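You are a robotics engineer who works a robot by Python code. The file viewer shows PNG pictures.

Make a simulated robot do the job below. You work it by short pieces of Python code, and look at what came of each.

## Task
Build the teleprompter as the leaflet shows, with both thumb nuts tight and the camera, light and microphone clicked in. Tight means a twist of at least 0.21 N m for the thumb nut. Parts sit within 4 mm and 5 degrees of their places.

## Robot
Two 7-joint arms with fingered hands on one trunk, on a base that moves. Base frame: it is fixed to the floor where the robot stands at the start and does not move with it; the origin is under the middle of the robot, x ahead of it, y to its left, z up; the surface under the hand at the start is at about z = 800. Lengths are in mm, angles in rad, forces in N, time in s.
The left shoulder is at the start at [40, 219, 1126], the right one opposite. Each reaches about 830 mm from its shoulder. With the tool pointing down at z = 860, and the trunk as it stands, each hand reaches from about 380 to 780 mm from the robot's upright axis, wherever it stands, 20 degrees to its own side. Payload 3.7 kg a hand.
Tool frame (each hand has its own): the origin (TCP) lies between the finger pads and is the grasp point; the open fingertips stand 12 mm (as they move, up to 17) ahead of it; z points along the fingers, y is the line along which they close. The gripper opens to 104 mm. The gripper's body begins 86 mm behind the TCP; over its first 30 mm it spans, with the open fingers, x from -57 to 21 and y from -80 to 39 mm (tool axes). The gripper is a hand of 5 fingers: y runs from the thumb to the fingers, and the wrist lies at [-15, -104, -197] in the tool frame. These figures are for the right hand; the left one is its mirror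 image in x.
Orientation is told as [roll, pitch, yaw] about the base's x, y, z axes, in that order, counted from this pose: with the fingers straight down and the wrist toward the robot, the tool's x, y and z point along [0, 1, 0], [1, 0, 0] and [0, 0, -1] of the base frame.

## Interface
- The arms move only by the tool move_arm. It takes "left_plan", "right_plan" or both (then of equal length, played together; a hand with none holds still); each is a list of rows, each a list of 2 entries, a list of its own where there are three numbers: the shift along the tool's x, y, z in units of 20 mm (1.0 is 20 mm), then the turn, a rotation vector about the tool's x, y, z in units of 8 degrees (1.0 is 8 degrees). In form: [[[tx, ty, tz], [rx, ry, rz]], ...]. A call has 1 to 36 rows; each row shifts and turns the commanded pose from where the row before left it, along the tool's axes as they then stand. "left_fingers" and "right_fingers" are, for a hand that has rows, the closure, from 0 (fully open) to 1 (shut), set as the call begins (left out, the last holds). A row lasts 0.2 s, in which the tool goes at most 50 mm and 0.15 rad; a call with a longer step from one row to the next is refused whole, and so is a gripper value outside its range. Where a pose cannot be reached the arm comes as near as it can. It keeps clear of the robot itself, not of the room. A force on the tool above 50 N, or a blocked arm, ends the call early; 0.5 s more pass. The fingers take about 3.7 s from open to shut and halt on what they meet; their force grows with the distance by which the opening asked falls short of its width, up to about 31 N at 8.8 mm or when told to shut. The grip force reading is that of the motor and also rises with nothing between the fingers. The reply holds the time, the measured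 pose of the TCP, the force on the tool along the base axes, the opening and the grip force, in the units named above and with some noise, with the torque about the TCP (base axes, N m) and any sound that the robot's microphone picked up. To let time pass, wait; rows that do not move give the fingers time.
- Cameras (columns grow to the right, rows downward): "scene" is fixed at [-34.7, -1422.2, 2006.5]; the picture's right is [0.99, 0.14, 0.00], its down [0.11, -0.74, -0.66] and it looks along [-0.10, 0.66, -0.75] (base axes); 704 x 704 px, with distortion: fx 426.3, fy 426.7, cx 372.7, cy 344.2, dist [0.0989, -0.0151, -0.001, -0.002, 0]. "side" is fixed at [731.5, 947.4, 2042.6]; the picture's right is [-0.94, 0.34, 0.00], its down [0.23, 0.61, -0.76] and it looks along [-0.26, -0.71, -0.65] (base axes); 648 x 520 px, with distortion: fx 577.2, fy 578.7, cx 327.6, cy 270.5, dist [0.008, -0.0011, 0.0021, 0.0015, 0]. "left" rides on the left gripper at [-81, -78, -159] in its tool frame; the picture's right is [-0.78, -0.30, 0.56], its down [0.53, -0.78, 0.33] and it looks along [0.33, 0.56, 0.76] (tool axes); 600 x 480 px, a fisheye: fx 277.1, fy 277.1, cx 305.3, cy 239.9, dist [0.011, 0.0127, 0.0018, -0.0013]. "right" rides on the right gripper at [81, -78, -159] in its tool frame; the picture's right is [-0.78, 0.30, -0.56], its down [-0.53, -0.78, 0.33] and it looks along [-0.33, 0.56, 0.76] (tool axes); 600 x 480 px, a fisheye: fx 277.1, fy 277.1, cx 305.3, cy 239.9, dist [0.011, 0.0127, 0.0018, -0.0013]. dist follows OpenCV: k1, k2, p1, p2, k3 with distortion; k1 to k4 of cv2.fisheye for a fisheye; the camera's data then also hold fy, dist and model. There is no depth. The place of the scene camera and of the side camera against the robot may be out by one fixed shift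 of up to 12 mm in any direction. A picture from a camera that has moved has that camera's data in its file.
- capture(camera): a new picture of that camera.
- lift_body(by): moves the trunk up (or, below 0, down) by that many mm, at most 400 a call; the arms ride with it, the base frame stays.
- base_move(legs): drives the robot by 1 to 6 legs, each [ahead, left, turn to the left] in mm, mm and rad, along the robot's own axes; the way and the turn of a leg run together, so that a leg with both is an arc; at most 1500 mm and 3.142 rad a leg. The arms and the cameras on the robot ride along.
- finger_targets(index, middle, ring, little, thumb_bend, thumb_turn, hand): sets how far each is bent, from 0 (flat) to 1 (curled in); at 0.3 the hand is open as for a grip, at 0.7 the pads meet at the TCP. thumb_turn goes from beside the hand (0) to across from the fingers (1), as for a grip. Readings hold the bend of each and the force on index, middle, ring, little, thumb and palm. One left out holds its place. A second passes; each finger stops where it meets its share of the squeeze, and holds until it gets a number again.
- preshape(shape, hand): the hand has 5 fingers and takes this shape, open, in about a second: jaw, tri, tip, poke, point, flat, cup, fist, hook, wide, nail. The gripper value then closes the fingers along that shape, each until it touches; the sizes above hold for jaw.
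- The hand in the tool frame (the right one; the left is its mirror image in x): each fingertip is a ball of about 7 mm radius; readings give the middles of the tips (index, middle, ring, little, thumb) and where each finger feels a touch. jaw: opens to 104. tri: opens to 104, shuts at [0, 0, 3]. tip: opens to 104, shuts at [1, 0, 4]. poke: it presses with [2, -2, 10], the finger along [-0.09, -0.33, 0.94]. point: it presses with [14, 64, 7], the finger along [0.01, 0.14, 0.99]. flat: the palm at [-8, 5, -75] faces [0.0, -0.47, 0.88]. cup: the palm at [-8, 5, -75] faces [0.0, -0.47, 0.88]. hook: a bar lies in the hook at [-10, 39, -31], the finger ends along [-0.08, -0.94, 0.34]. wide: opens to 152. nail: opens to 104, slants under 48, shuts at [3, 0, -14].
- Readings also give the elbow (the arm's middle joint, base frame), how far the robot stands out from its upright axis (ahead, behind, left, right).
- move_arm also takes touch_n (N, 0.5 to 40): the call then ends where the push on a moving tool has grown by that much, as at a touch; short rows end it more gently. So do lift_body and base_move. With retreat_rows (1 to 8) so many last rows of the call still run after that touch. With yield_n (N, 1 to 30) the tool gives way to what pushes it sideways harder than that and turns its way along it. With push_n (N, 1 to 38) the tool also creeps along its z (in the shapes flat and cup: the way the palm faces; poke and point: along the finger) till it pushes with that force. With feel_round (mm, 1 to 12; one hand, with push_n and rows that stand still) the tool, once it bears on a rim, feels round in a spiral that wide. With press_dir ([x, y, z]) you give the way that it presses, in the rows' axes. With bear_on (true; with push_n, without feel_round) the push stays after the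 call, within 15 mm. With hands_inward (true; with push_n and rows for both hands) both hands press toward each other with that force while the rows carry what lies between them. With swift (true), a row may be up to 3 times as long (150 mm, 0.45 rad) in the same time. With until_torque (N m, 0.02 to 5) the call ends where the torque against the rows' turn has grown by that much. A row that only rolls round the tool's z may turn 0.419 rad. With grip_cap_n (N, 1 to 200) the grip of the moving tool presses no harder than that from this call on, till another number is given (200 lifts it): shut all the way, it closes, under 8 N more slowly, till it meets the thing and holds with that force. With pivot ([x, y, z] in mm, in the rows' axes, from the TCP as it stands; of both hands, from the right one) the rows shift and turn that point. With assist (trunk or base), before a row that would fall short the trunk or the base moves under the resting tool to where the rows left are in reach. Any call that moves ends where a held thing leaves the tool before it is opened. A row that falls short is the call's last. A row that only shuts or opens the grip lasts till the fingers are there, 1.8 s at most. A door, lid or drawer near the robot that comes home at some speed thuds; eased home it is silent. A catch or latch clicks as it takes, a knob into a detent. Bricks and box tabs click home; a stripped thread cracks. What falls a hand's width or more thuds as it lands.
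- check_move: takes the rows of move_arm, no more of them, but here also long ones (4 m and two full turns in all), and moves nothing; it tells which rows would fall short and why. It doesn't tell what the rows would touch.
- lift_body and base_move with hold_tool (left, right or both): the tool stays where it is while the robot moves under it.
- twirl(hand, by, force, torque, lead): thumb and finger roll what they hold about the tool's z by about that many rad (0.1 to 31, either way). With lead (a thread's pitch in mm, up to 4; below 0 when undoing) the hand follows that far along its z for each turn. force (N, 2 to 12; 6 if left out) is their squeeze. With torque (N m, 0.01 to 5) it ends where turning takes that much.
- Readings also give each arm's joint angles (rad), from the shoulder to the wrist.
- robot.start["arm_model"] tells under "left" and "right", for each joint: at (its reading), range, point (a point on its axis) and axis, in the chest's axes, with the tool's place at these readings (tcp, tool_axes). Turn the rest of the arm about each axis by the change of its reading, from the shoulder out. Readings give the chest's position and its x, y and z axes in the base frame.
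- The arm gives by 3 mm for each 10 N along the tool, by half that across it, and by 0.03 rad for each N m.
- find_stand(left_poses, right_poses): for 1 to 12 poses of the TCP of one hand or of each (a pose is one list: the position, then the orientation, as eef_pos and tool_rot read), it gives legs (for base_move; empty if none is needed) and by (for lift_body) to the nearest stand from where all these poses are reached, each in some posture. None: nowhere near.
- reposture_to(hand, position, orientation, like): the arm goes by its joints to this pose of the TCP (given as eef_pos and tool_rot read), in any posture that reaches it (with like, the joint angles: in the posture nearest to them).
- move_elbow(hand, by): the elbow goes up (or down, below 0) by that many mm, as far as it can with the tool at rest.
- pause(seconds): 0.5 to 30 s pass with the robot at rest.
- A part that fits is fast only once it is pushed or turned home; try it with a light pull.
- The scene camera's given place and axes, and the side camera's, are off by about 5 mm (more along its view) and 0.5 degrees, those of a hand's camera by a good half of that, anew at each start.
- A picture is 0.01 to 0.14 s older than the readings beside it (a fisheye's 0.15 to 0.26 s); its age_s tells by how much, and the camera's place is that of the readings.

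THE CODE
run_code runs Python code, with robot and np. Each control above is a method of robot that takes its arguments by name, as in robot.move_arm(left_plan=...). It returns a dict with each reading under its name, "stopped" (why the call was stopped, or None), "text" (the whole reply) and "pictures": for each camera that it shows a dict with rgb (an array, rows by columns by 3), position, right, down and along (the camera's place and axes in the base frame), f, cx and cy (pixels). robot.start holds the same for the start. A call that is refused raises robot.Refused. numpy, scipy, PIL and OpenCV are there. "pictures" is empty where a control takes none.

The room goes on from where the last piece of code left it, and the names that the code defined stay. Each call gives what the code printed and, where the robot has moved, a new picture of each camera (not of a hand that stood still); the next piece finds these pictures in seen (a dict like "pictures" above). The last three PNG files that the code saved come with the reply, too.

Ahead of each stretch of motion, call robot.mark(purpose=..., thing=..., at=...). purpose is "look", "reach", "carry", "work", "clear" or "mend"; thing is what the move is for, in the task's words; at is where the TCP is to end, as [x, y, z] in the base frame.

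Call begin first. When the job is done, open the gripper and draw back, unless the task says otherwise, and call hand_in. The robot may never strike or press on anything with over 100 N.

Request:
begin()

```text
The code runs in /workdir/runs/start0.
t: 0.0
left_eef_pos: [486.7, 150.5, 1067.9]
left_tool_rot: [0.0, 0.0, 0.0]
left_contact_force: [0.3, 0.2, 0.7]
left_ft_torque: [0.03, 0.04, -0.01]
left_opening: 103.8
left_grip_force: 0.1
left_shape: jaw
left_bend: [0.3, 0.3, 0.3, 0.3, 0.3, 0.97]
left_finger forces: [0.0, 0.1, 0.0, 0.0, 0.0, 0.0]
left_fingertips: [[-6.0, 58.0, 3.4], [10.6, 59.2, 3.8], [27.8, 60.1, 0.2], [42.4, 57.3, -19.0], [0.1, -59.1, 2.0]]
left_joint angles: [1.405, 0.623, -0.866, 1.97, 1.016, -1.92, 1.012]
left_elbow: [301.5, 390.7, 1095.0]
right_eef_pos: [450.6, -199.2, 1116.5]
right_tool_rot: [-0.001, 0.002, -0.001]
right_contact_force: [0.1, 0.0, -0.2]
right_ft_torque: [0.02, 0.0, 0.03]
right_opening: 103.5
right_grip_force: 0.0
right_shape: jaw
right_bend: [0.3, 0.3, 0.3, 0.3, 0.3, 0.97]
right_finger forces: [0.0, 0.0, 0.0, 0.0, 0.0, 0.1]
right_fingertips: [[5.8, 58.2, 3.3], [-10.6, 58.8, 4.3], [-28.5, 58.6, -0.6], [-42.6, 56.9, -19.2], [-0.7, -58.9, 2.2]]
right_joint angles: [1.536, 0.784, -0.817, 2.028, -1.911, 1.963, -2.147]
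right_elbow: [276.2, -431.9, 1131.8]
trunk travel left (down, up): [-363.0, 108.0]
robot x, y, heading: [0.6, 2.0, 0.005]
stands out: [563.0, 366.0, 467.0, 510.0]
chest position: [3.3, -0.0, 1126.4]
chest axes: [[1.0, 0.0, -0.0021], [0.0, 1.0, 0.0003], [0.0021, -0.0003, 1.0]]
at 0 s; pictures: scene, right, left, side
```

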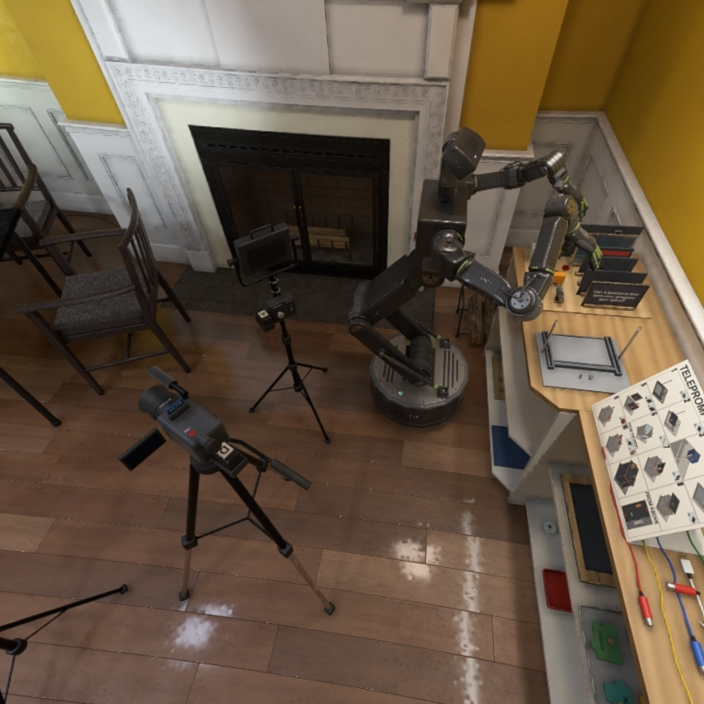

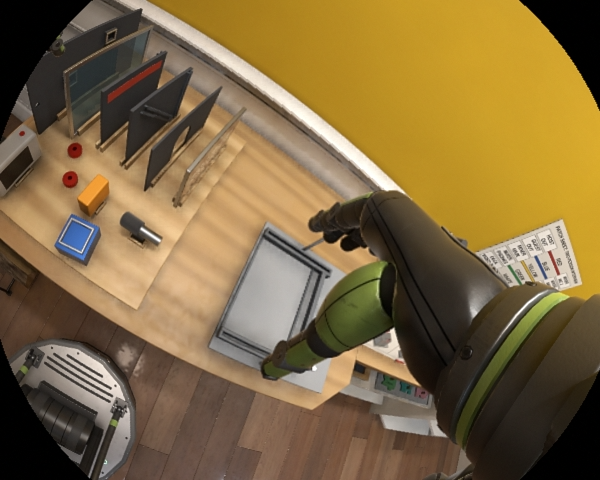

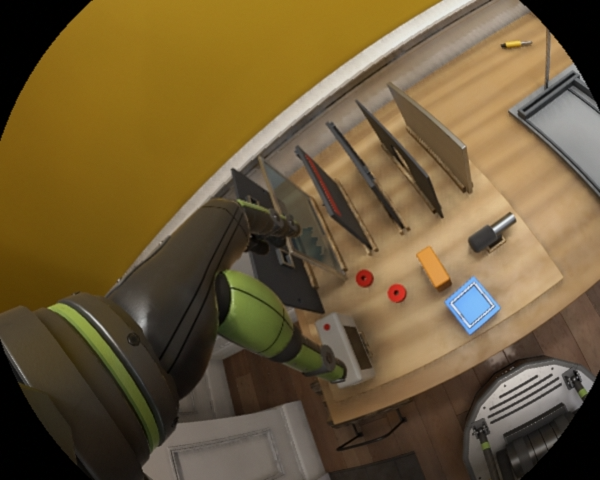

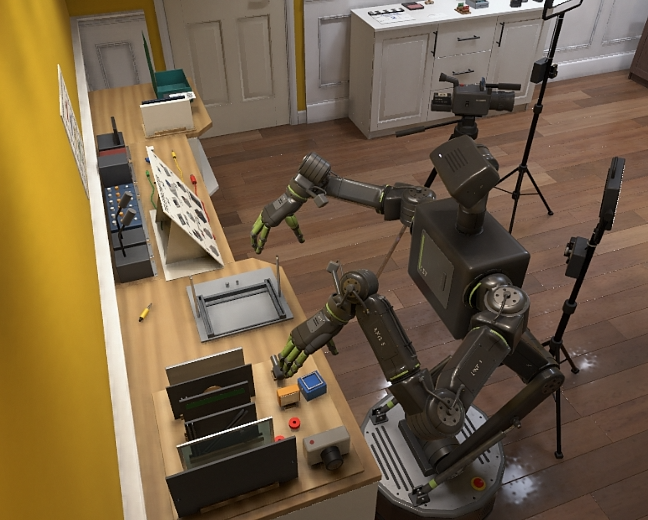

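```python
import cv2, PIL.Image as I
print(robot.start.keys())
P=robot.start['pictures']
for k in P: print(k,{a:b for a,b in P[k].items() if a!='rgb'})
def crop(img,x0,y0,x1,y1,s,name,rot=0):
    c=I.fromarray(img[y0:y1,x0:x1]).resize((int((x1-x0)*s),int((y1-y0)*s)),I.LANCZOS)
    if rot: c=c.rotate(rot,expand=True,resample=I.BICUBIC)
    c.save(name)
crop(P['scene']['rgb'],580,350,704,550,6,'a.png',rot=90)
crop(P['scene']['rgb'],510,210,680,420,5,'b.png')
crop(P['side']['rgb'],140,240,400,520,4,'c.png')
print(robot.start['arm_model'])
```

```text
dict_keys(['stopped', 'text', 't', 'left_eef_pos', 'left_tool_rot', 'left_contact_force', 'left_ft_torque', 'left_opening', 'left_grip_force', 'left_shape', 'left_bend', 'left_finger forces', 'left_fingertips', 'left_joint angles', 'left_elbow', 'right_eef_pos', 'right_tool_rot', 'right_contact_force', 'right_ft_torque', 'right_opening', 'right_grip_force', 'right_shape', 'right_bend', 'right_finger forces', 'right_fingertips', 'right_joint angles', 'right_elbow', 'trunk travel left (down, up)', 'robot x, y, heading', 'stands out', 'chest position', 'chest axes', 'pictures', 'arm_model'])
scene {'position': array([  -34.7, -1422.2,  2006.5]), 'right': array([0.9897, 0.1434, 0.    ]), 'down': array([ 0.1071, -0.7392, -0.6649]), 'along': array([-0.0953,  0.658 , -0.7469]), 'f': 426.3, 'cx': 372.7, 'cy': 344.2, 'fy': 426.7, 'dist': array([ 0.0989, -0.0151, -0.001 , -0.002 ,  0.    ]), 'model': 'radial', 'age_s': 0.034}
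right {'position': array([ 371.2, -117.8, 1276.7]), 'right': array([ 0.2965, -0.7769,  0.5555]), 'down': array([-0.7787, -0.5334, -0.3303]), 'along': array([ 0.553 , -0.3347, -0.7631]), 'f': 277.1, 'cx': 305.3, 'cy': 239.9, 'fy': 277.1, 'dist': array([ 0.011 ,  0.0127,  0.0018, -0.0013]), 'model': 'fisheye', 'age_s': 0.226}
left {'position': array([ 408.9,   68.7, 1225.4]), 'right': array([-0.2962, -0.7762, -0.5566]), 'down': array([-0.7771,  0.5347, -0.332 ]), 'along': array([ 0.5553,  0.3343, -0.7616]), 'f': 277.1, 'cx': 305.3, 'cy': 239.9, 'fy': 277.1, 'dist': array([ 0.011 ,  0.0127,  0.0018, -0.0013]), 'model': 'fisheye', 'age_s': 0.241}
side {'position': array([ 731.5,  947.4, 2042.6]), 'right': array([-0.9387,  0.3448,  0.    ]), 'down': array([ 0.2255,  0.6139, -0.7565]), 'along': array([-0.2608, -0.7101, -0.654 ]), 'f': 577.2, 'cx': 327.6, 'cy': 270.5, 'fy': 578.7, 'dist': array([ 0.008 , -0.0011,  0.0021,  0.0015,  0.    ]), 'model': 'radial', 'age_s': 0.042}
{'left': {'at': [1.40534, 0.62343, -0.86603, 1.97013, 1.01561, -1.92021, 1.01229], 'range': [[-1.15192, 2.96706], [-0.40143, 2.56563], [-2.56563, 2.56563], [0.03491, 2.51327], [-2.86234, 2.86234], [-2.00713, 2.00713], [-3.00197, 3.00197]], 'point': [[37.6, 150.9, 0.6], [37.6, 219.4, 0.6], [113.8, 275.0, -12.0], [302.6, 392.2, -30.0], [339.4, 323.5, 25.7], [377.2, 164.9, 140.0], [410.4, 164.9, 96.2]], 'axis': [[0.0, -1.0, 0.0003], [0.1627, 0.0003, 0.9867], [-0.8011, -0.5837, 0.1322], [0.2492, -0.5262, -0.813], [-0.1898, 0.7967, -0.5738], [-0.6757, -0.53, -0.5124], [-0.6043, 0.0001, 0.7967]], 'slides': [False, False, False, False, False, False, False], 'tcp': [482.2, 149.9, -56.9], 'tool_axes': [[-0.0001, 1.0, -0.0002], [1.0, 0.0001, 0.0032], [0.0032, -0.0002, -1.0]]}, 'right': {'at': [1.53624, 0.78383, -0.81647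, 2.02737, -1.91166, 1.96437, -2.1471], 'range': [[-1.15192, 2.96706], [-0.40143, 2.56563], [-2.56563, 2.56563], [0.03491, 2.51327], [-2.86234, 2.86234], [-2.00713, 2.00713], [-3.00197, 3.00197]], 'point': [[37.6, -150.3, 0.7], [37.6, -218.8, 0.7], [105.0, -286.0, -1.4], [272.9, -432.4, 6.9], [306.2, -368.0, 69.4], [339.9, -213.7, 190.8], [373.1, -213.8, 146.9]], 'axis': [[0.0, -1.0, 0.0003], [-0.0324, -0.0003, -0.9995], [0.7079, -0.706, -0.0227], [-0.4596, -0.4849, 0.7441], [0.1692, 0.7747, 0.6093], [-0.668, 0.5447, -0.507], [0.6044, -0.0004, -0.7967]], 'slides': [False, False, False, False, False, False, False], 'tcp': [444.9, -198.8, -6.2], 'tool_axes': [[0.0001, 1.0, -0.0004], [1.0, 0.0, 0.0032], [0.0032, -0.0004, -1.0]]}}
at 0 s; pictures: a.png, b.png, c.png
```

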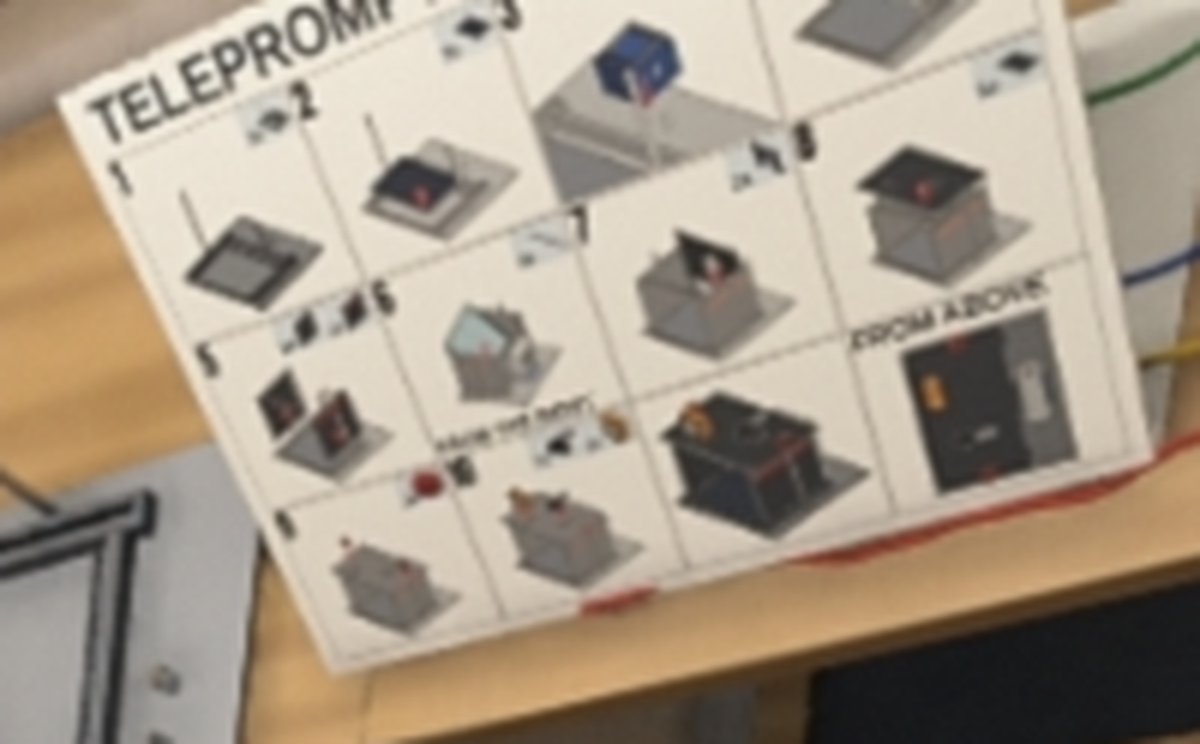

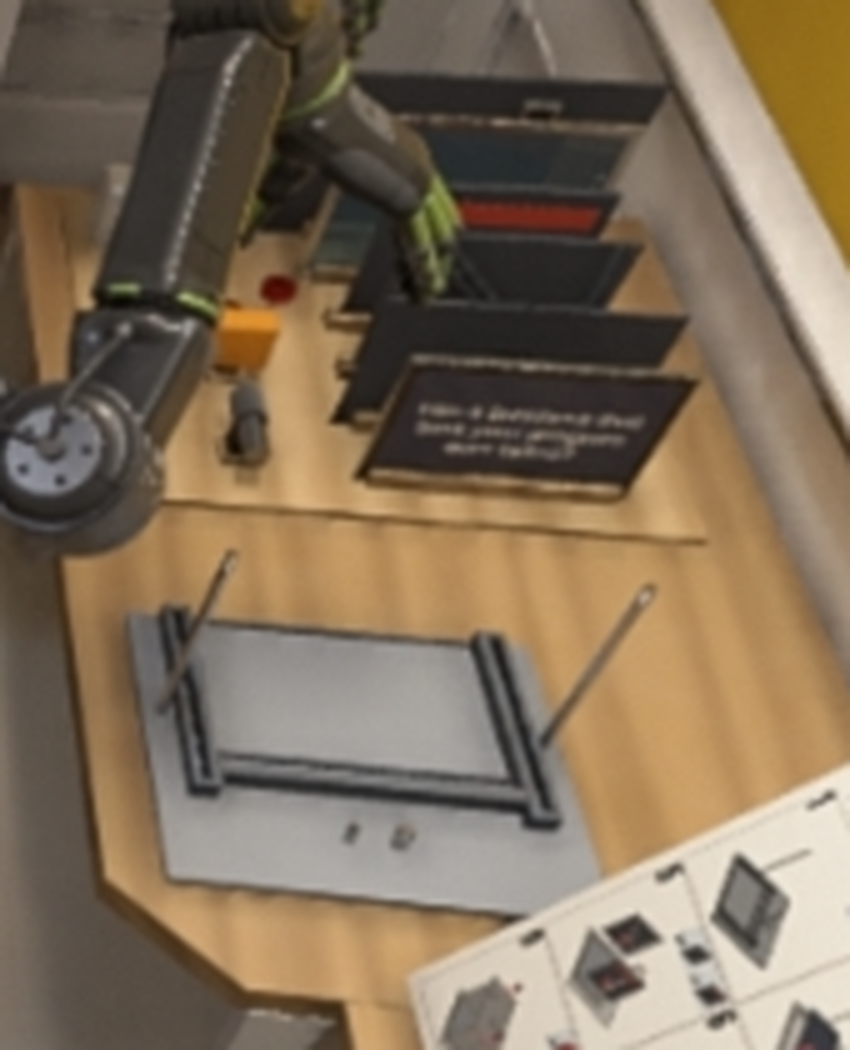

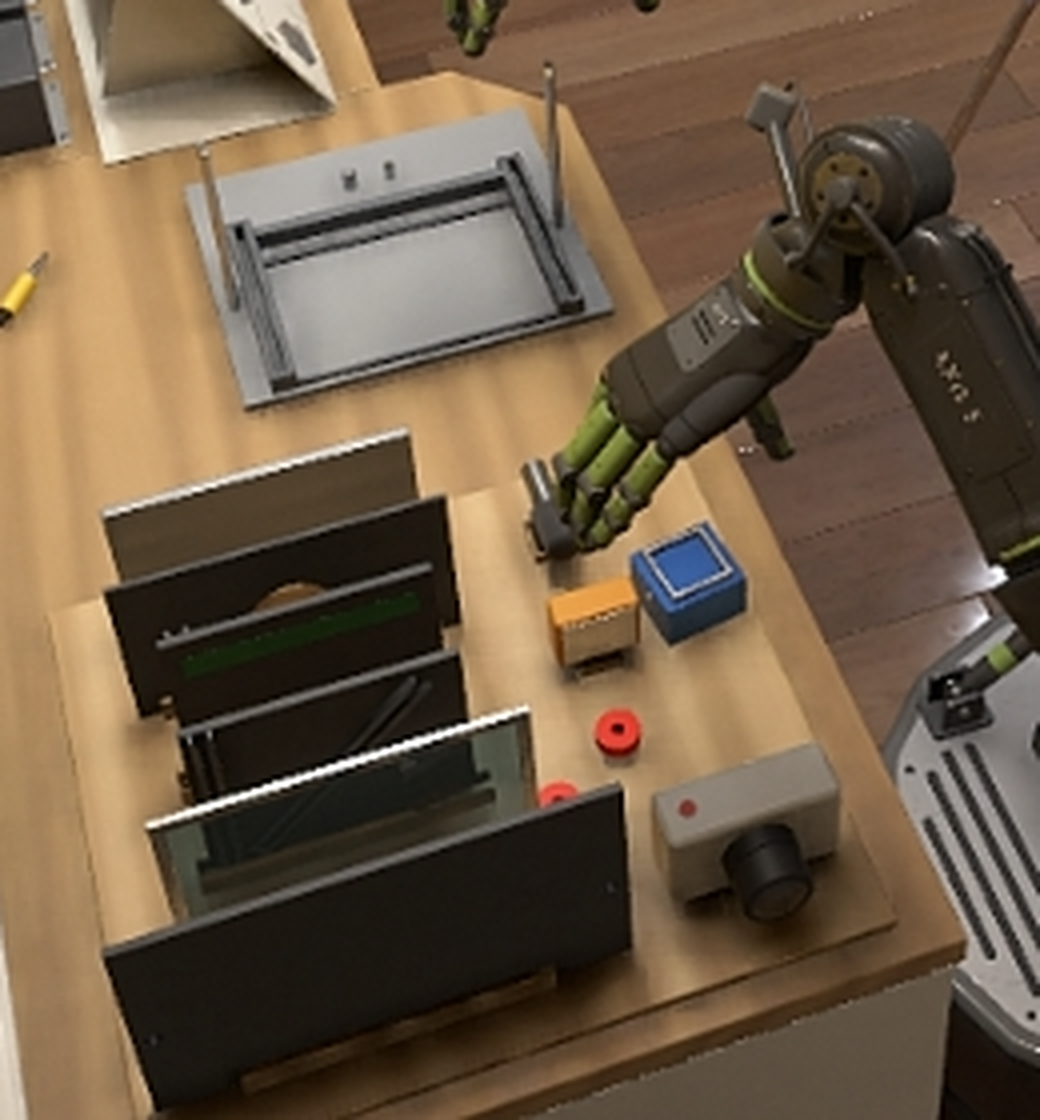

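```python
from scipy.spatial.transform import Rotation as Rot
from scipy.optimize import least_squares
np.set_printoptions(precision=2,suppress=True,linewidth=160)
A=np.array
def camR(c):
    M=np.stack([c['right'],c['down'],c['along']],1).astype(float)
    u,s,vt=np.linalg.svd(M); return u@vt
def Kof(c): return A([[c['f'],0,c['cx']],[0,c.get('fy',c['f']),c['cy']],[0,0,1.]])
def proj(c,X):
    X=np.atleast_2d(A(X,float)); p=(X-c['position'])@camR(c)
    d=c['dist']
    if c['model']=='fisheye':
        r=np.hypot(p[:,0],p[:,1]); th=np.arctan2(r,p[:,2])
        td=th*(1+d[0]*th**2+d[1]*th**4+d[2]*th**6+d[3]*th**8)
        s=td/np.maximum(r,1e-9); x=p[:,0]*s; y=p[:,1]*s
    else:
        a=p[:,0]/p[:,2]; b=p[:,1]/p[:,2]; r2=a*a+b*b
        k=1+d[0]*r2+d[1]*r2**2+d[4]*r2**3
        x=a*k+2*d[2]*a*b+d[3]*(r2+2*a*a); y=b*k+d[2]*(r2+2*b*b)+2*d[3]*a*b
    return np.stack([x*c['f']+c['cx'],y*c.get('fy',c['f'])+c['cy']],1)
def ray(c,uv):
    uv=A(uv,float).reshape(-1,1,2)
    if c['model']=='fisheye': n=cv2.fisheye.undistortPoints(uv,Kof(c),A(c['dist'],float))
    else: n=cv2.undistortPoints(uv,Kof(c),A(c['dist'],float))
    n=n.reshape(-1,2); d=np.c_[n,np.ones(len(n))]@camR(c).T
    return d/np.linalg.norm(d,axis=1,keepdims=True)
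def onplane(c,uv,val,ax=2):
    d=ray(c,uv); t=(val-c['position'][ax])/d[:,ax]; return (c['position']+d*t[:,None]).squeeze()
def tri(obs):
    M=np.zeros((3,3)); b=np.zeros(3)
    for c,uv in obs:
        d=ray(c,uv)[0]; Q=np.eye(3)-np.outer(d,d); M+=Q; b+=Q@c['position']
    X=np.linalg.solve(M,b)
    return X,[round(float(np.linalg.norm(proj(c,X)[0]-uv)),1) for c,uv in obs]
def rect(c,o,u,v,w,h,s):
    # plane picture: origin o, axes u (right) v (down), size w,h mm, s px/mm
    xs,ys=np.meshgrid(np.arange(int(w*s))/s,np.arange(int(h*s))/s)
    X=A(o,float)+xs.reshape(-1,1)*A(u,float)+ys.reshape(-1,1)*A(v,float)
    m=proj(c,X).reshape(xs.shape+(2,)).astype(np.float32)
    return cv2.remap(c['rgb'],m[...,0],m[...,1],cv2.INTER_CUBIC)
def avg(cam,n=6):
    cs=[robot.capture(camera=cam)['pictures'][cam] for i in range(n)]
    c=dict(cs[-1]); c['rgb']=np.mean([x['rgb'].astype(float) for x in cs],0).round().astype(np.uint8)
    for k in ['position','right','down','along']: c[k]=np.mean([x[k] for x in cs],0)
    return c
def zoom(c,x0,y0,x1,y1,s,name,gam=1.0,pts=None,lines=None,step=None):
    img=c['rgb']
    M=A([[s,0,-x0*s],[0,s,-y0*s]],float)
    o=cv2.warpAffine(img,M,(int((x1-x0)*s),int((y1-y0)*s)),flags=cv2.INTER_CUBIC)
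    o=(255*(o/255.)**gam).astype(np.uint8)
    step=step or (10 if (x1-x0)<=200 else 20)
    for x in range(int(np.ceil(x0/step)*step),int(x1),step):
        cv2.line(o,(int((x-x0)*s),0),(int((x-x0)*s),8),(255,255,0),1); cv2.putText(o,str(x),(int((x-x0)*s)-12,20),0,0.4,(255,255,0),1)
        for y in range(int(np.ceil(y0/step)*step),int(y1),step): cv2.circle(o,(int((x-x0)*s),int((y-y0)*s)),1,(0,255,255),-1)
    for y in range(int(np.ceil(y0/step)*step),int(y1),step):
        cv2.line(o,(0,int((y-y0)*s)),(8,int((y-y0)*s)),(255,255,0),1); cv2.putText(o,str(y),(10,int((y-y0)*s)+4),0,0.4,(255,255,0),1)
    if pts is not None:
        for p in proj(c,pts): cv2.drawMarker(o,(int(round((p[0]-x0)*s)),int(round((p[1]-y0)*s))),(255,0,255),0,10,1)
    if lines is not None:
        for a,b in lines:
            q=proj(c,np.linspace(a,b,12)); q=((q-[x0,y0])*s*16).round().astype(np.int32)
            cv2.polylines(o,[q],False,(255,0,255),1,cv2.LINE_AA,4)
    if name: I.fromarray(o).save(name)
    return o
S0={k:avg(k) for k in ['scene','side','left','right']}
zoom(S0['left'],220,60,600,420,3,'a.png',0.7)
zoom(S0['right'],0,0,360,410,3,'b.png',0.7)
zoom(S0['side'],130,130,330,350,5,'c.png',0.8)
print(robot.capture(camera='side')['text'])
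```

```text
taken
at 0 s; pictures: a.png, b.png, c.png
```

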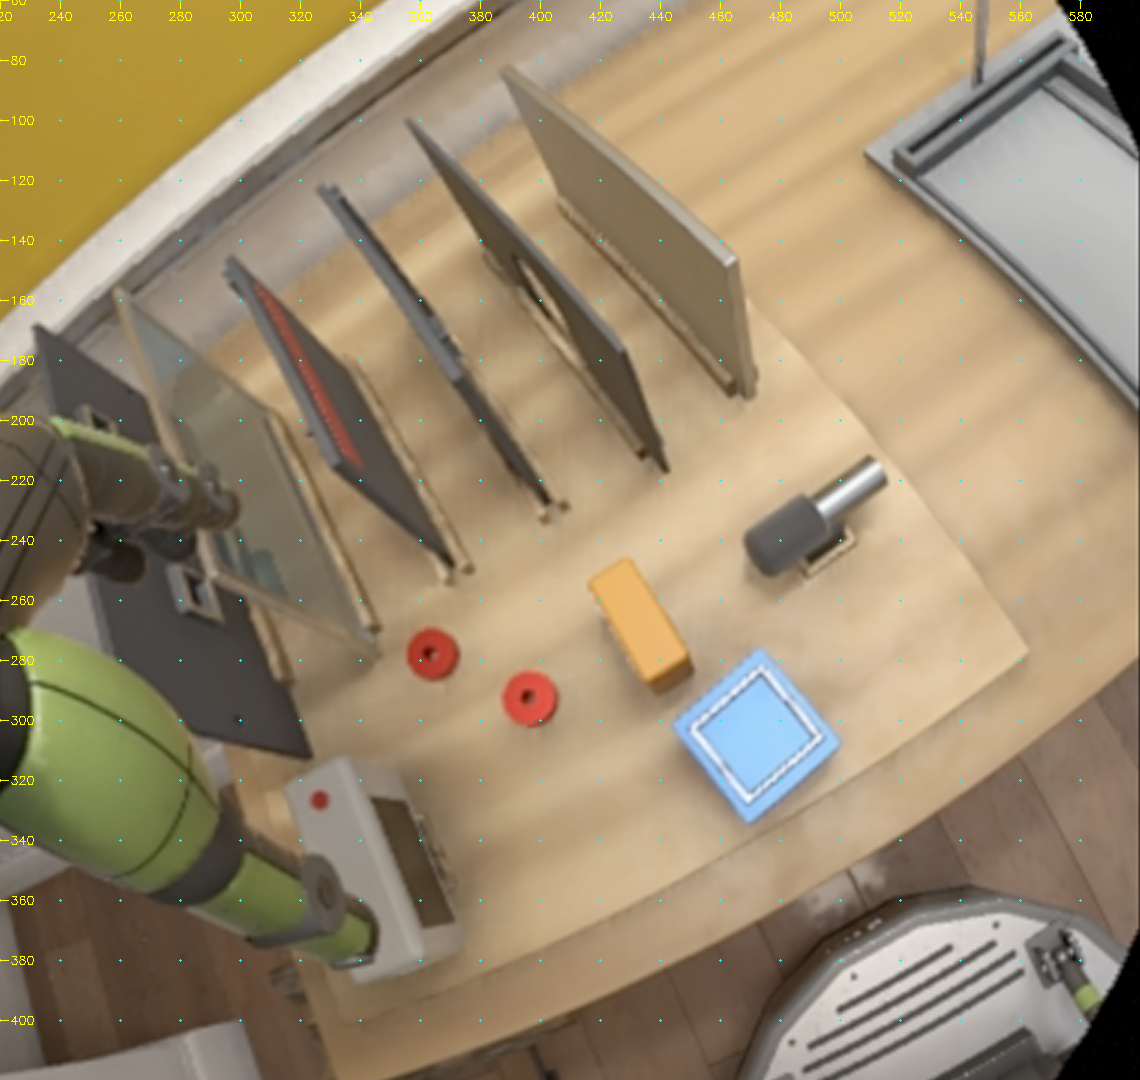

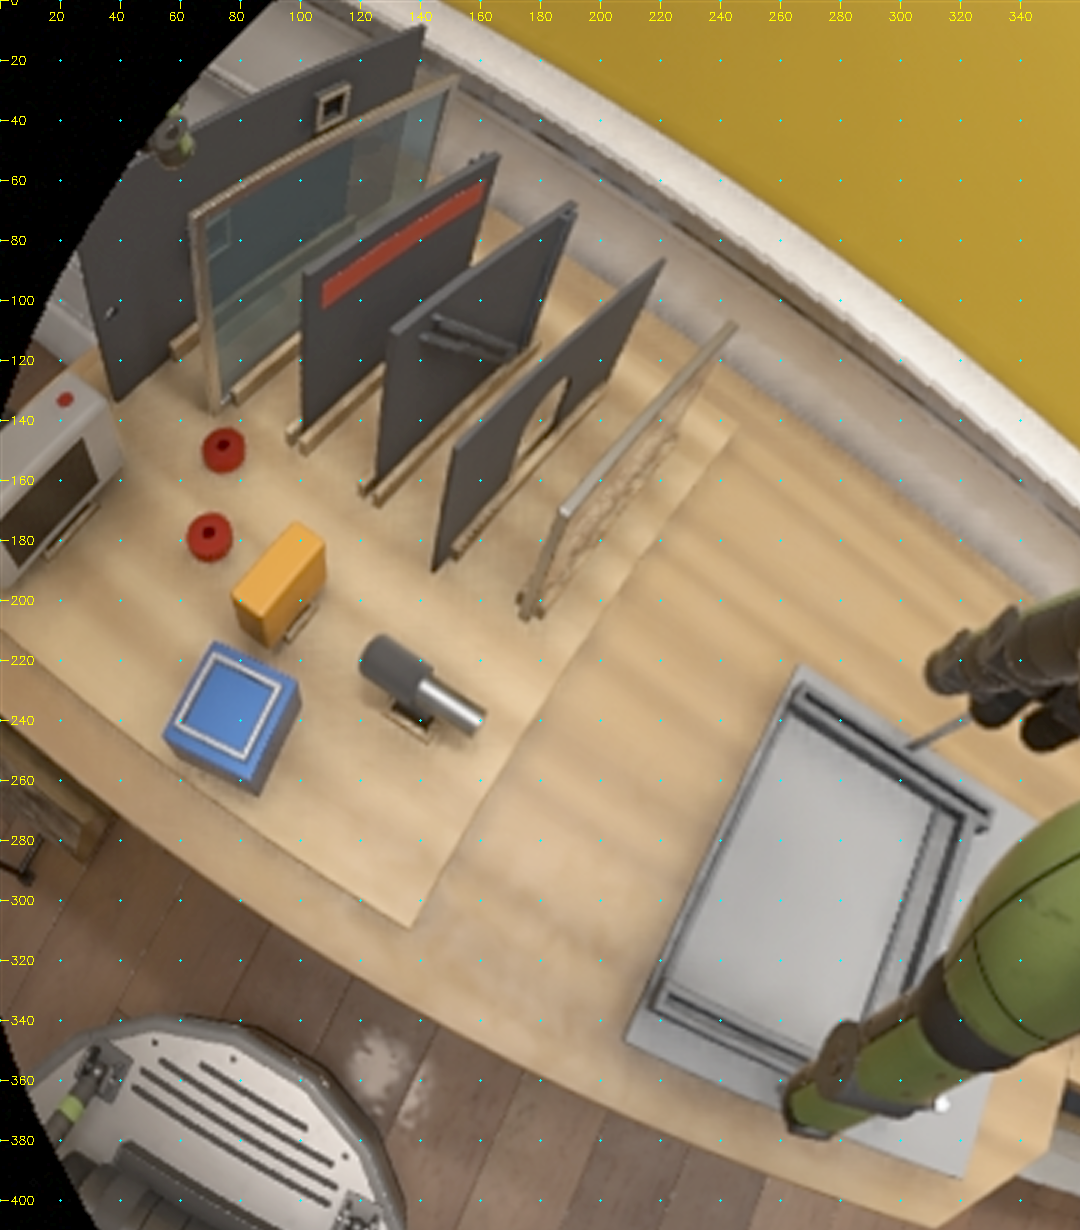

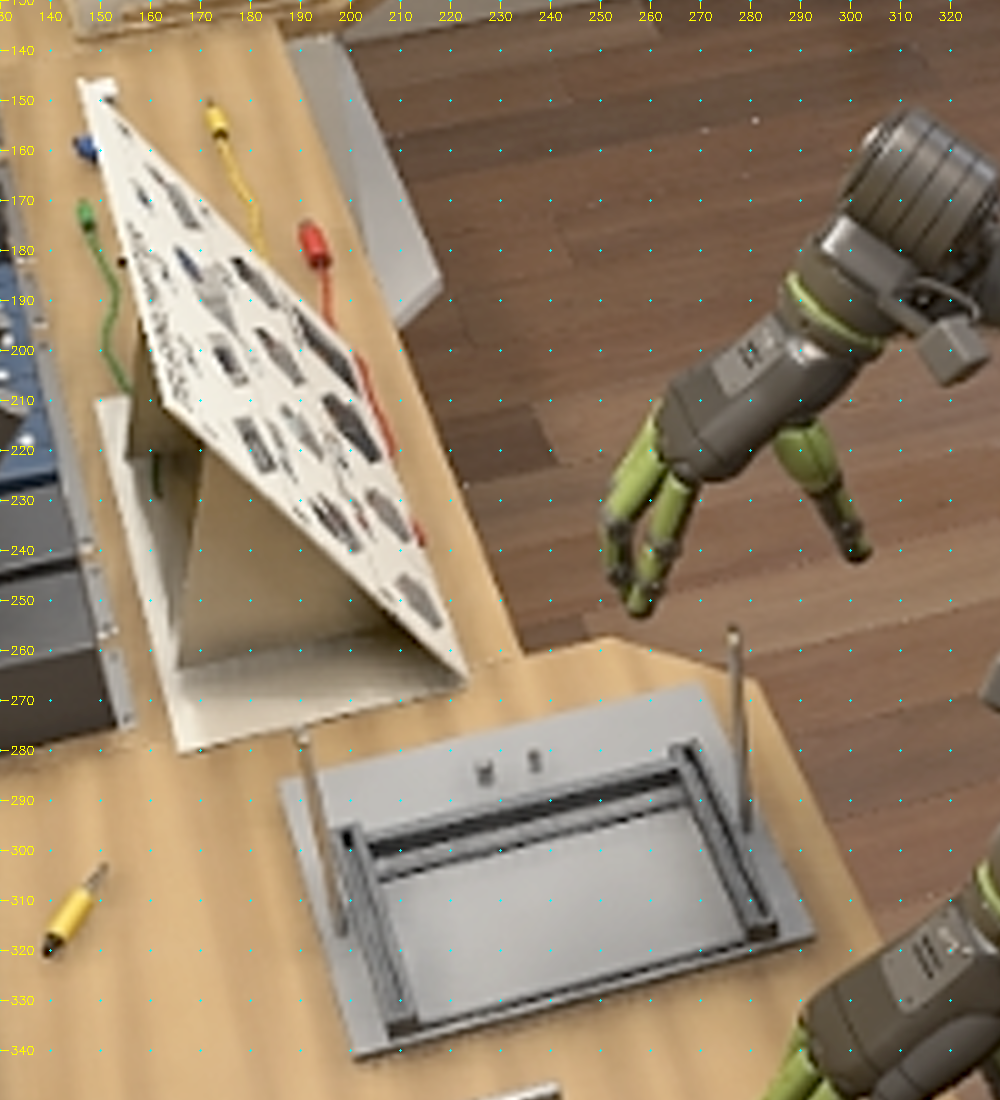

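```python
L,R,SD,SC=S0['left'],S0['right'],S0['side'],S0['scene']
pts={
'plate FL':[(L,(508.5,111)),(R,(266.7,221.7)),(SD,(200.7,340.7)),(SC,(614.6,339))],
'plate NL':[(R,(208.3,346.3)),(SD,(293,317)),(SC,(535.2,332.6))],
'plate NR':[(R,(320.5,392)),(SD,(270,266.7)),(SC,(543.2,385.2))],
'leaf BL':[(SD,(223.5,266)),(SC,(591.6,405))],
'leaf TL':[(SD,(162.5,210)),(SC,(687,360))],
'leaf BR':[(SD,(201,201)),(SC,(626.5,542))],
'rod near top':[(SD,(276.7,256)),(SC,(556,321)),(R,(313.7,368.3))],
'rod far top':[(SD,(190.7,276.7)),(SC,(639,328))],
'tab near top':[(L,(463.5,146.5)),(R,(188.7,170.5))],
'tab far top':[(L,(388.5,82.5)),(R,(244.5,108))],
'back near top':[(L,(427.7,177)),(R,(151.5,149.5))],
'back far top':[(L,(356.3,100)),(R,(220.7,86.3))],
'green near top':[(L,(372,186.5)),(R,(131,110.5))],
'green far top':[(L,(327,122.7)),(R,(190,67))],
'red near top':[(L,(332.5,215.5)),(R,(101.5,91))],
'red far top':[(L,(297.3,146)),(R,(166,51))],
'glass near top':[(L,(290.5,250.5)),(R,(64,72))],
'glass far top':[(L,(259,155.5)),(R,(152.7,25))],
'lid far top':[(L,(232.3,168.5)),(R,(141,9))],
'nut1':[(L,(363.3,277.7)),(R,(74.3,148.3))],
'nut2':[(L,(396,292.3)),(R,(69.7,177.3))],
'cam button':[(L,(326.5,326.7)),(R,(21.7,133.3))],
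'blue a':[(L,(473,276)),(R,(98.3,227.5))],
'blue b':[(L,(444,302)),(R,(71.7,213.7))],
'blue c':[(L,(469.7,334.7)),(R,(54.3,244.7))],
'blue d':[(L,(500.3,307.5)),(R,(83,259.3))],
'tray NR':[(L,(562.5,276.7)),(R,(137,309))],
}
for k,v in pts.items(): print(k,*tri(v))
```

```text
plate FL [ 689.44 -220.68  814.6 ] [3.8, 2.2, 1.3, 0.8]
plate NL [ 414.35 -225.11  814.31] [1.9, 1.2, 0.1]
plate NR [ 415.81 -470.94  812.48] [1.8, 1.1, 0.3]
leaf BL [ 556.21 -529.83  811.66] [0.6, 0.7]
leaf TL [ 705.26 -531.33 1069.5 ] [0.1, 0.2]
leaf BR [ 556.11 -946.94  804.81] [1.4, 2.6]
rod near top [ 425.99 -323.32  976.36] [1.1, 0.2, 2.2]
rod far top [ 676.45 -320.82  975.18] [1.0, 1.0]
tab near top [616.1  -53.52 914.28] [0.7, 0.6]
tab far top [816.24 -52.11 913.69] [0.1, 0.1]
back near top [606.34  13.34 918.32] [0.9, 0.7]
back far top [822.33  14.84 918.96] [0.4, 0.3]
green near top [632.33  80.99 934.86] [1.1, 0.9]
green far top [795.11  81.52 937.73] [0.6, 0.5]
red near top [629.29 146.05 936.88] [1.4, 1.2]
red far top [800.39 147.76 934.07] [1.0, 0.9]
glass near top [607.06 213.2  954.4 ] [0.7, 0.6]
glass far top [828.88 216.18 951.33] [0.6, 0.6]
lid far top [865.18 286.41 946.98] [0.5, 0.5]
nut1 [584.86 178.96 804.62] [0.9, 0.8]
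nut2 [533.8  140.22 805.77] [0.9, 0.8]
cam button [521.58 245.66 863.  ] [1.0, 0.9]
blue a [487.79  27.66 825.78] [0.3, 0.2]
blue b [479.23  81.19 824.32] [1.0, 0.9]
blue c [421.09  70.46 829.9 ] [1.2, 1.0]
blue d [430.57  17.16 828.03] [0.7, 0.6]
tray NR [416.69 -94.51 787.22] [0.4, 0.4]
at 0 s; pictures: none, as the robot has not moved
```

```python
R0=A([[0,1,0],[1,0,0],[0,0,-1.]]).T
def Rrpy(r): return Rot.from_euler('xyz',r).as_matrix()@R0
def rpy(Rm): return Rot.from_matrix(Rm@R0.T).as_euler('xyz')
def Rd(r,p,y): return Rrpy(np.radians([r,p,y]))
def rv(v): return Rot.from_rotvec(v).as_matrix()
def Rx(a): return rv([np.radians(a),0,0])
def Ry(a): return rv([0,np.radians(a),0])
def Rz(a): return rv([0,0,np.radians(a)])
ST=dict(robot.start)
def upd(r):
    for k,v in r.items():
        if k!='pictures': ST[k]=v
    return r
def pose(h): return A(ST[h+'_eef_pos'],float),Rrpy(ST[h+'_tool_rot'])
CAMT={}
for h in ['left','right']:
    p,Rm=pose(h); CAMT[h]=(Rm.T@(S0[h]['position']-p),Rm.T@camR(S0[h])); print(CAMT[h])
def camat(h,p,Rm):
    c=dict(S0[h]); c['position']=p+Rm@CAMT[h][0]; M=Rm@CAMT[h][1]; c['right'],c['down'],c['along']=M.T; return c
AM=robot.start['arm_model']
def fk(h,q,full=False):
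    m=AM[h]; Rm=np.eye(3); t=np.zeros(3); ps=[]
    for i in range(7):
        pt=A(m['point'][i]); ax=A(m['axis'][i]); ax=ax/np.linalg.norm(ax)
        ps.append(Rm@pt+t)
        Q=rv(ax*(q[i]-m['at'][i])); t=t+Rm@(pt-Q@pt); Rm=Rm@Q
    p=Rm@A(m['tcp'])+t; RR=Rm@A(m['tool_axes']).T
    return (p,RR,ps) if full else (p,RR)
# hand mask for right camera
mask=np.zeros((480,600),np.uint8)
cv2.fillPoly(mask,[A([[300,215],[370,183],[410,190],[510,275],[600,285],[600,480],[440,480],[430,410],[385,350],[265,388],[253,365],[345,265],[300,240]])],1)
def vis(h,c,X):
    uv=proj(c,X); u=uv[:,0] if h=='right' else 610-uv[:,0]
    ok=(uv[:,0]>3)&(uv[:,0]<596)&(uv[:,1]>3)&(uv[:,1]<476)&(np.hypot(uv[:,0]-305,uv[:,1]-240)<310)
    ui=np.clip(u,0,599).astype(int); vi=np.clip(uv[:,1],0,479).astype(int)
    return ok&(mask[vi,ui]==0)
LO=A([705,-531,1069.]); LU=A([0,-1,0.]); LV=A([-0.5,0,-0.866]); LN=A([-0.866,0,0.5])
G=A([LO+LU*a+LV*b for a in np.linspace(5,415,6) for b in np.linspace(25,292,5)])
rng=np.random.default_rng(0); best=[]
for i in range(20000):
    p=rng.uniform([380,-850,950],[540,-550,1150]); e=rng.uniform([-20,-40,-60],[20,10,0]); Rm=Rd(*e)
    if (p+Rm@A([0,75,10])-LO)@LN<60: continue
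    w=p+Rm@A([-15,-104,-197])
    if np.linalg.norm(w-A([40,-219,1126]))>590: continue
    c=camat('right',p,Rm)
    if not vis('right',c,G).all(): continue
    d=c['position']-G; n=np.linalg.norm(d,axis=1); res=n/277/np.sqrt(d@LN/n)
    best.append((res.max()+res.mean(),p,e,c['position']))
best.sort(key=lambda x:x[0])
for b in best[:8]: print(b)
```

```text
(array([ -81.8,  -77.8, -157.5]), array([[-0.78,  0.53,  0.33],
       [-0.3 , -0.78,  0.56],
       [ 0.56,  0.33,  0.76]]))
(array([  81.16,  -79.8 , -160.12]), array([[-0.78, -0.53, -0.33],
       [ 0.3 , -0.78,  0.55],
       [-0.56,  0.33,  0.76]]))
(np.float64(3.538709418686567), array([ 392.97, -814.7 ,  965.25]), array([ 18.32, -28.96, -32.88]), array([ 276.66, -707.67, 1081.92]))
(np.float64(3.6307695951479557), array([ 403.98, -814.02, 1041.45]), array([ 19.22, -35.42, -32.4 ]), array([ 274.83, -703.72, 1140.19]))
(np.float64(3.6623597765860367), array([ 412.68, -780.29,  979.23]), array([ 16.52, -37.32, -38.41]), array([ 299.11, -649.05, 1071.28]))
(np.float64(3.7790229278020258), array([ 436.43, -746.19, 1014.86]), array([ 18.79, -34.38, -47.25]), array([ 342.13, -606.98, 1116.47]))
(np.float64(3.8090768572971454), array([ 399.15, -772.64, 1039.18]), array([ 13.07, -36.43, -33.78]), array([ 283.55, -643.78, 1132.06]))
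(np.float64(3.826734319805154), array([ 387.58, -825.7 , 1082.26]), array([ -8.73, -26.51, -12.72]), array([ 277.39, -693.68, 1177.25]))
(np.float64(3.83037282370354), array([ 396.32, -771.31,  969.72]), array([ 16.55, -39.58, -38.94]), array([ 281.17, -636.91, 1054.99]))
(np.float64(3.849733956215281), array([ 434.93, -792.85, 1088.58]), array([  9.81, -33.11, -30.1 ]), array([ 322.44, -666.71, 1188.73]))
at 0 s; pictures: none, as the robot has not moved
```

```python
from scipy.spatial.transform import Slerp
def rows_from(p,Rm,poses):
    rows=[]
    for q,Q in poses:
        rows.append([list(map(float,Rm.T@(q-p)/20)),list(map(float,Rot.from_matrix(Rm.T@Q).as_rotvec()/np.radians(8)))]); p,Rm=q,Q
    return rows
def seg(p,Rm,q,Q,step=40,ast=0.13,n=None):
    q=A(q,float); w=Rot.from_matrix(Rm.T@Q).as_rotvec()
    n=n or max(1,int(np.ceil(np.linalg.norm(q-p)/step)),int(np.ceil(np.linalg.norm(w)/ast)))
    return [(p+(q-p)*t,Rm@rv(w*t)) for t in np.arange(1,n+1)/n]
def path(h,wps,start=None):
    p,Rm=start or pose(h); out=[]
    for w in wps:
        Q=Rm if w[1] is None else w[1]; s=seg(p,Rm,w[0],Q,*(w[2:])); out+=s; p,Rm=s[-1]
    return out
def show(r,h):
    print('t',r['t'],'stop',r['stopped'],'| pos',A(r[h+'_eef_pos']),'rpy',np.degrees(r[h+'_tool_rot']),'F',A(r[h+'_contact_force']),'T',A(r[h+'_ft_torque']),'open',r[h+'_opening'],'grip',r[h+'_grip_force'],'ff',A(r[h+'_finger forces']))
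    std=('t:','left_','right_','trunk','robot x','stands','chest')
    for l in r['text'].split('\n'):
        if not l.startswith(std) or 'touch' in l or 'mean' in l: print('   ',l)
def go(h,wps,fing=None,extra=0,quiet=False,**kw):
    ps=path(h,wps); rows=rows_from(*pose(h),ps)+[[[0,0,0],[0,0,0]]]*extra
    for i in range(0,len(rows),36):
        a={h+'_plan':rows[i:i+36]}
        if fing is not None and i==0: a[h+'_fingers']=fing
        r=upd(robot.move_arm(**a,**kw))
        if r['stopped']: break
    if not quiet: show(r,h)
    return r
def chk(h,wps):
    p,Rm=pose(h); ps=[]; Q=Rm
    for w in wps:
        Q=Q if w[1] is None else w[1]; ps.append((A(w[0],float),Q))
    r=robot.check_move(**{h+'_plan':rows_from(p,Rm,ps)}); print(r['text'])
W=[([435,-745,1030],Rd(15,-34,-44))]
chk('right',W)
```

```text
every row is in reach
right fingertips at the last pose, as now bent (base frame): [[473.0, -774.0, 1062.0], [465.0, -788.0, 1058.0], [453.0, -801.0, 1058.0], [432.0, -808.0, 1068.0], [400.0, -711.0, 996.0]]
at 0 s; pictures: scene, side
```

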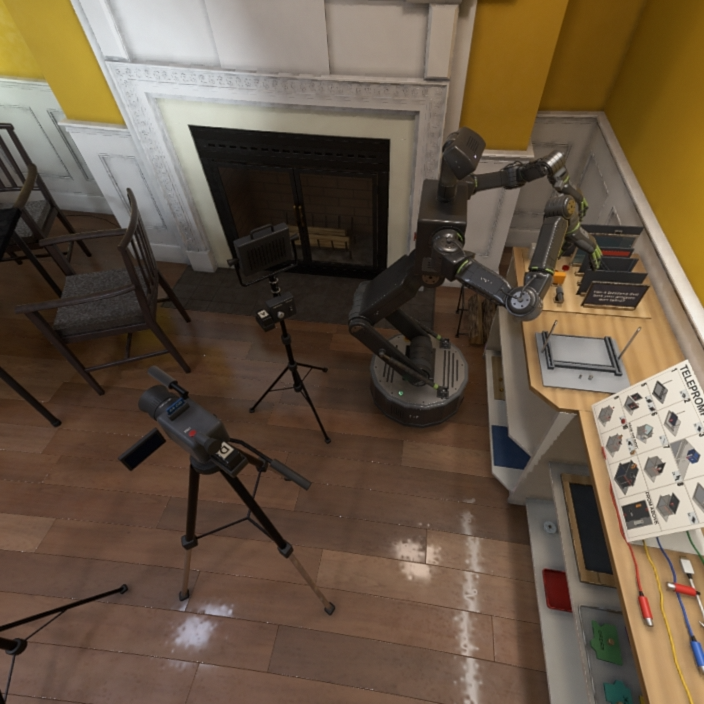

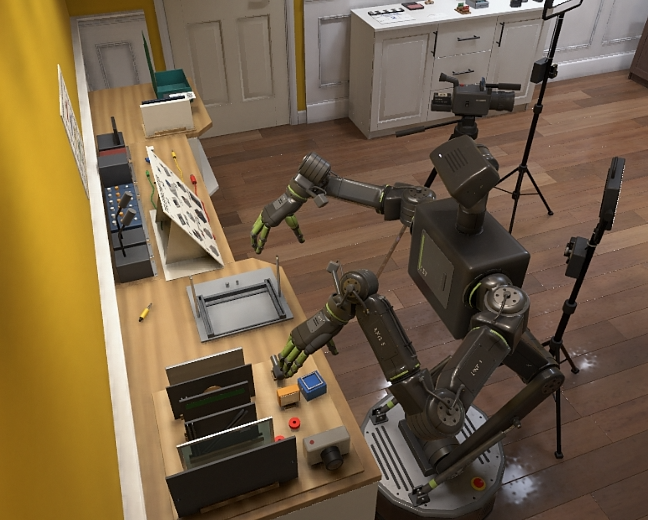

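```python
robot.mark(purpose='look',thing='leaflet',at=[435,-745,1030])
V={'R0':S0['right'],'L0':S0['left']}
V['R0']['pose']=pose('right'); V['L0']['pose']=pose('left')
def snap(h,name,n=6):
    c=avg(h,n); c['pose']=pose(h); c['base']=A(ST['robot x, y, heading']); V[name]=c; return c
ps=path('right',[(W[0][0],W[0][1],40)])
print(len(ps))
go('right',[ps[6]+(41,)])
snap('right','R1')
go('right',[ps[-1]+(41,)])
c=snap('right','R2',10)
I.fromarray(rect(c,LO-LU*10-LV*10,LU,LV,440,317,3.5)).save('a.png')
zoom(V['R1'],0,60,340,440,3.5,'b.png')
```

```text
14
t 2.6 stop None | pos [ 441.9 -471.6 1074.8] rpy [  3.61 -18.11 -19.82] F [-0.6 -0.2 -0.6] T [ 0.01  0.01 -0.02] open 103.5 grip 0.0 ff [0.  0.  0.1 0.1 0.  0. ]
    right joints allow a turn about the tool's z of: [1.047, -0.349]
t 4.5 stop None | pos [ 432.2 -745.5 1028.2] rpy [ 15.13 -33.75 -43.89] F [ 0.8 -0.1 -0.9] T [ 0.04 -0.02  0.02] open 103.5 grip 0.0 ff [0.  0.  0.  0.1 0.  0. ]
    right joints allow a turn about the tool's z of: [2.443, 0.0]
at 4 s; pictures: scene, right, side, a.png, b.png
```

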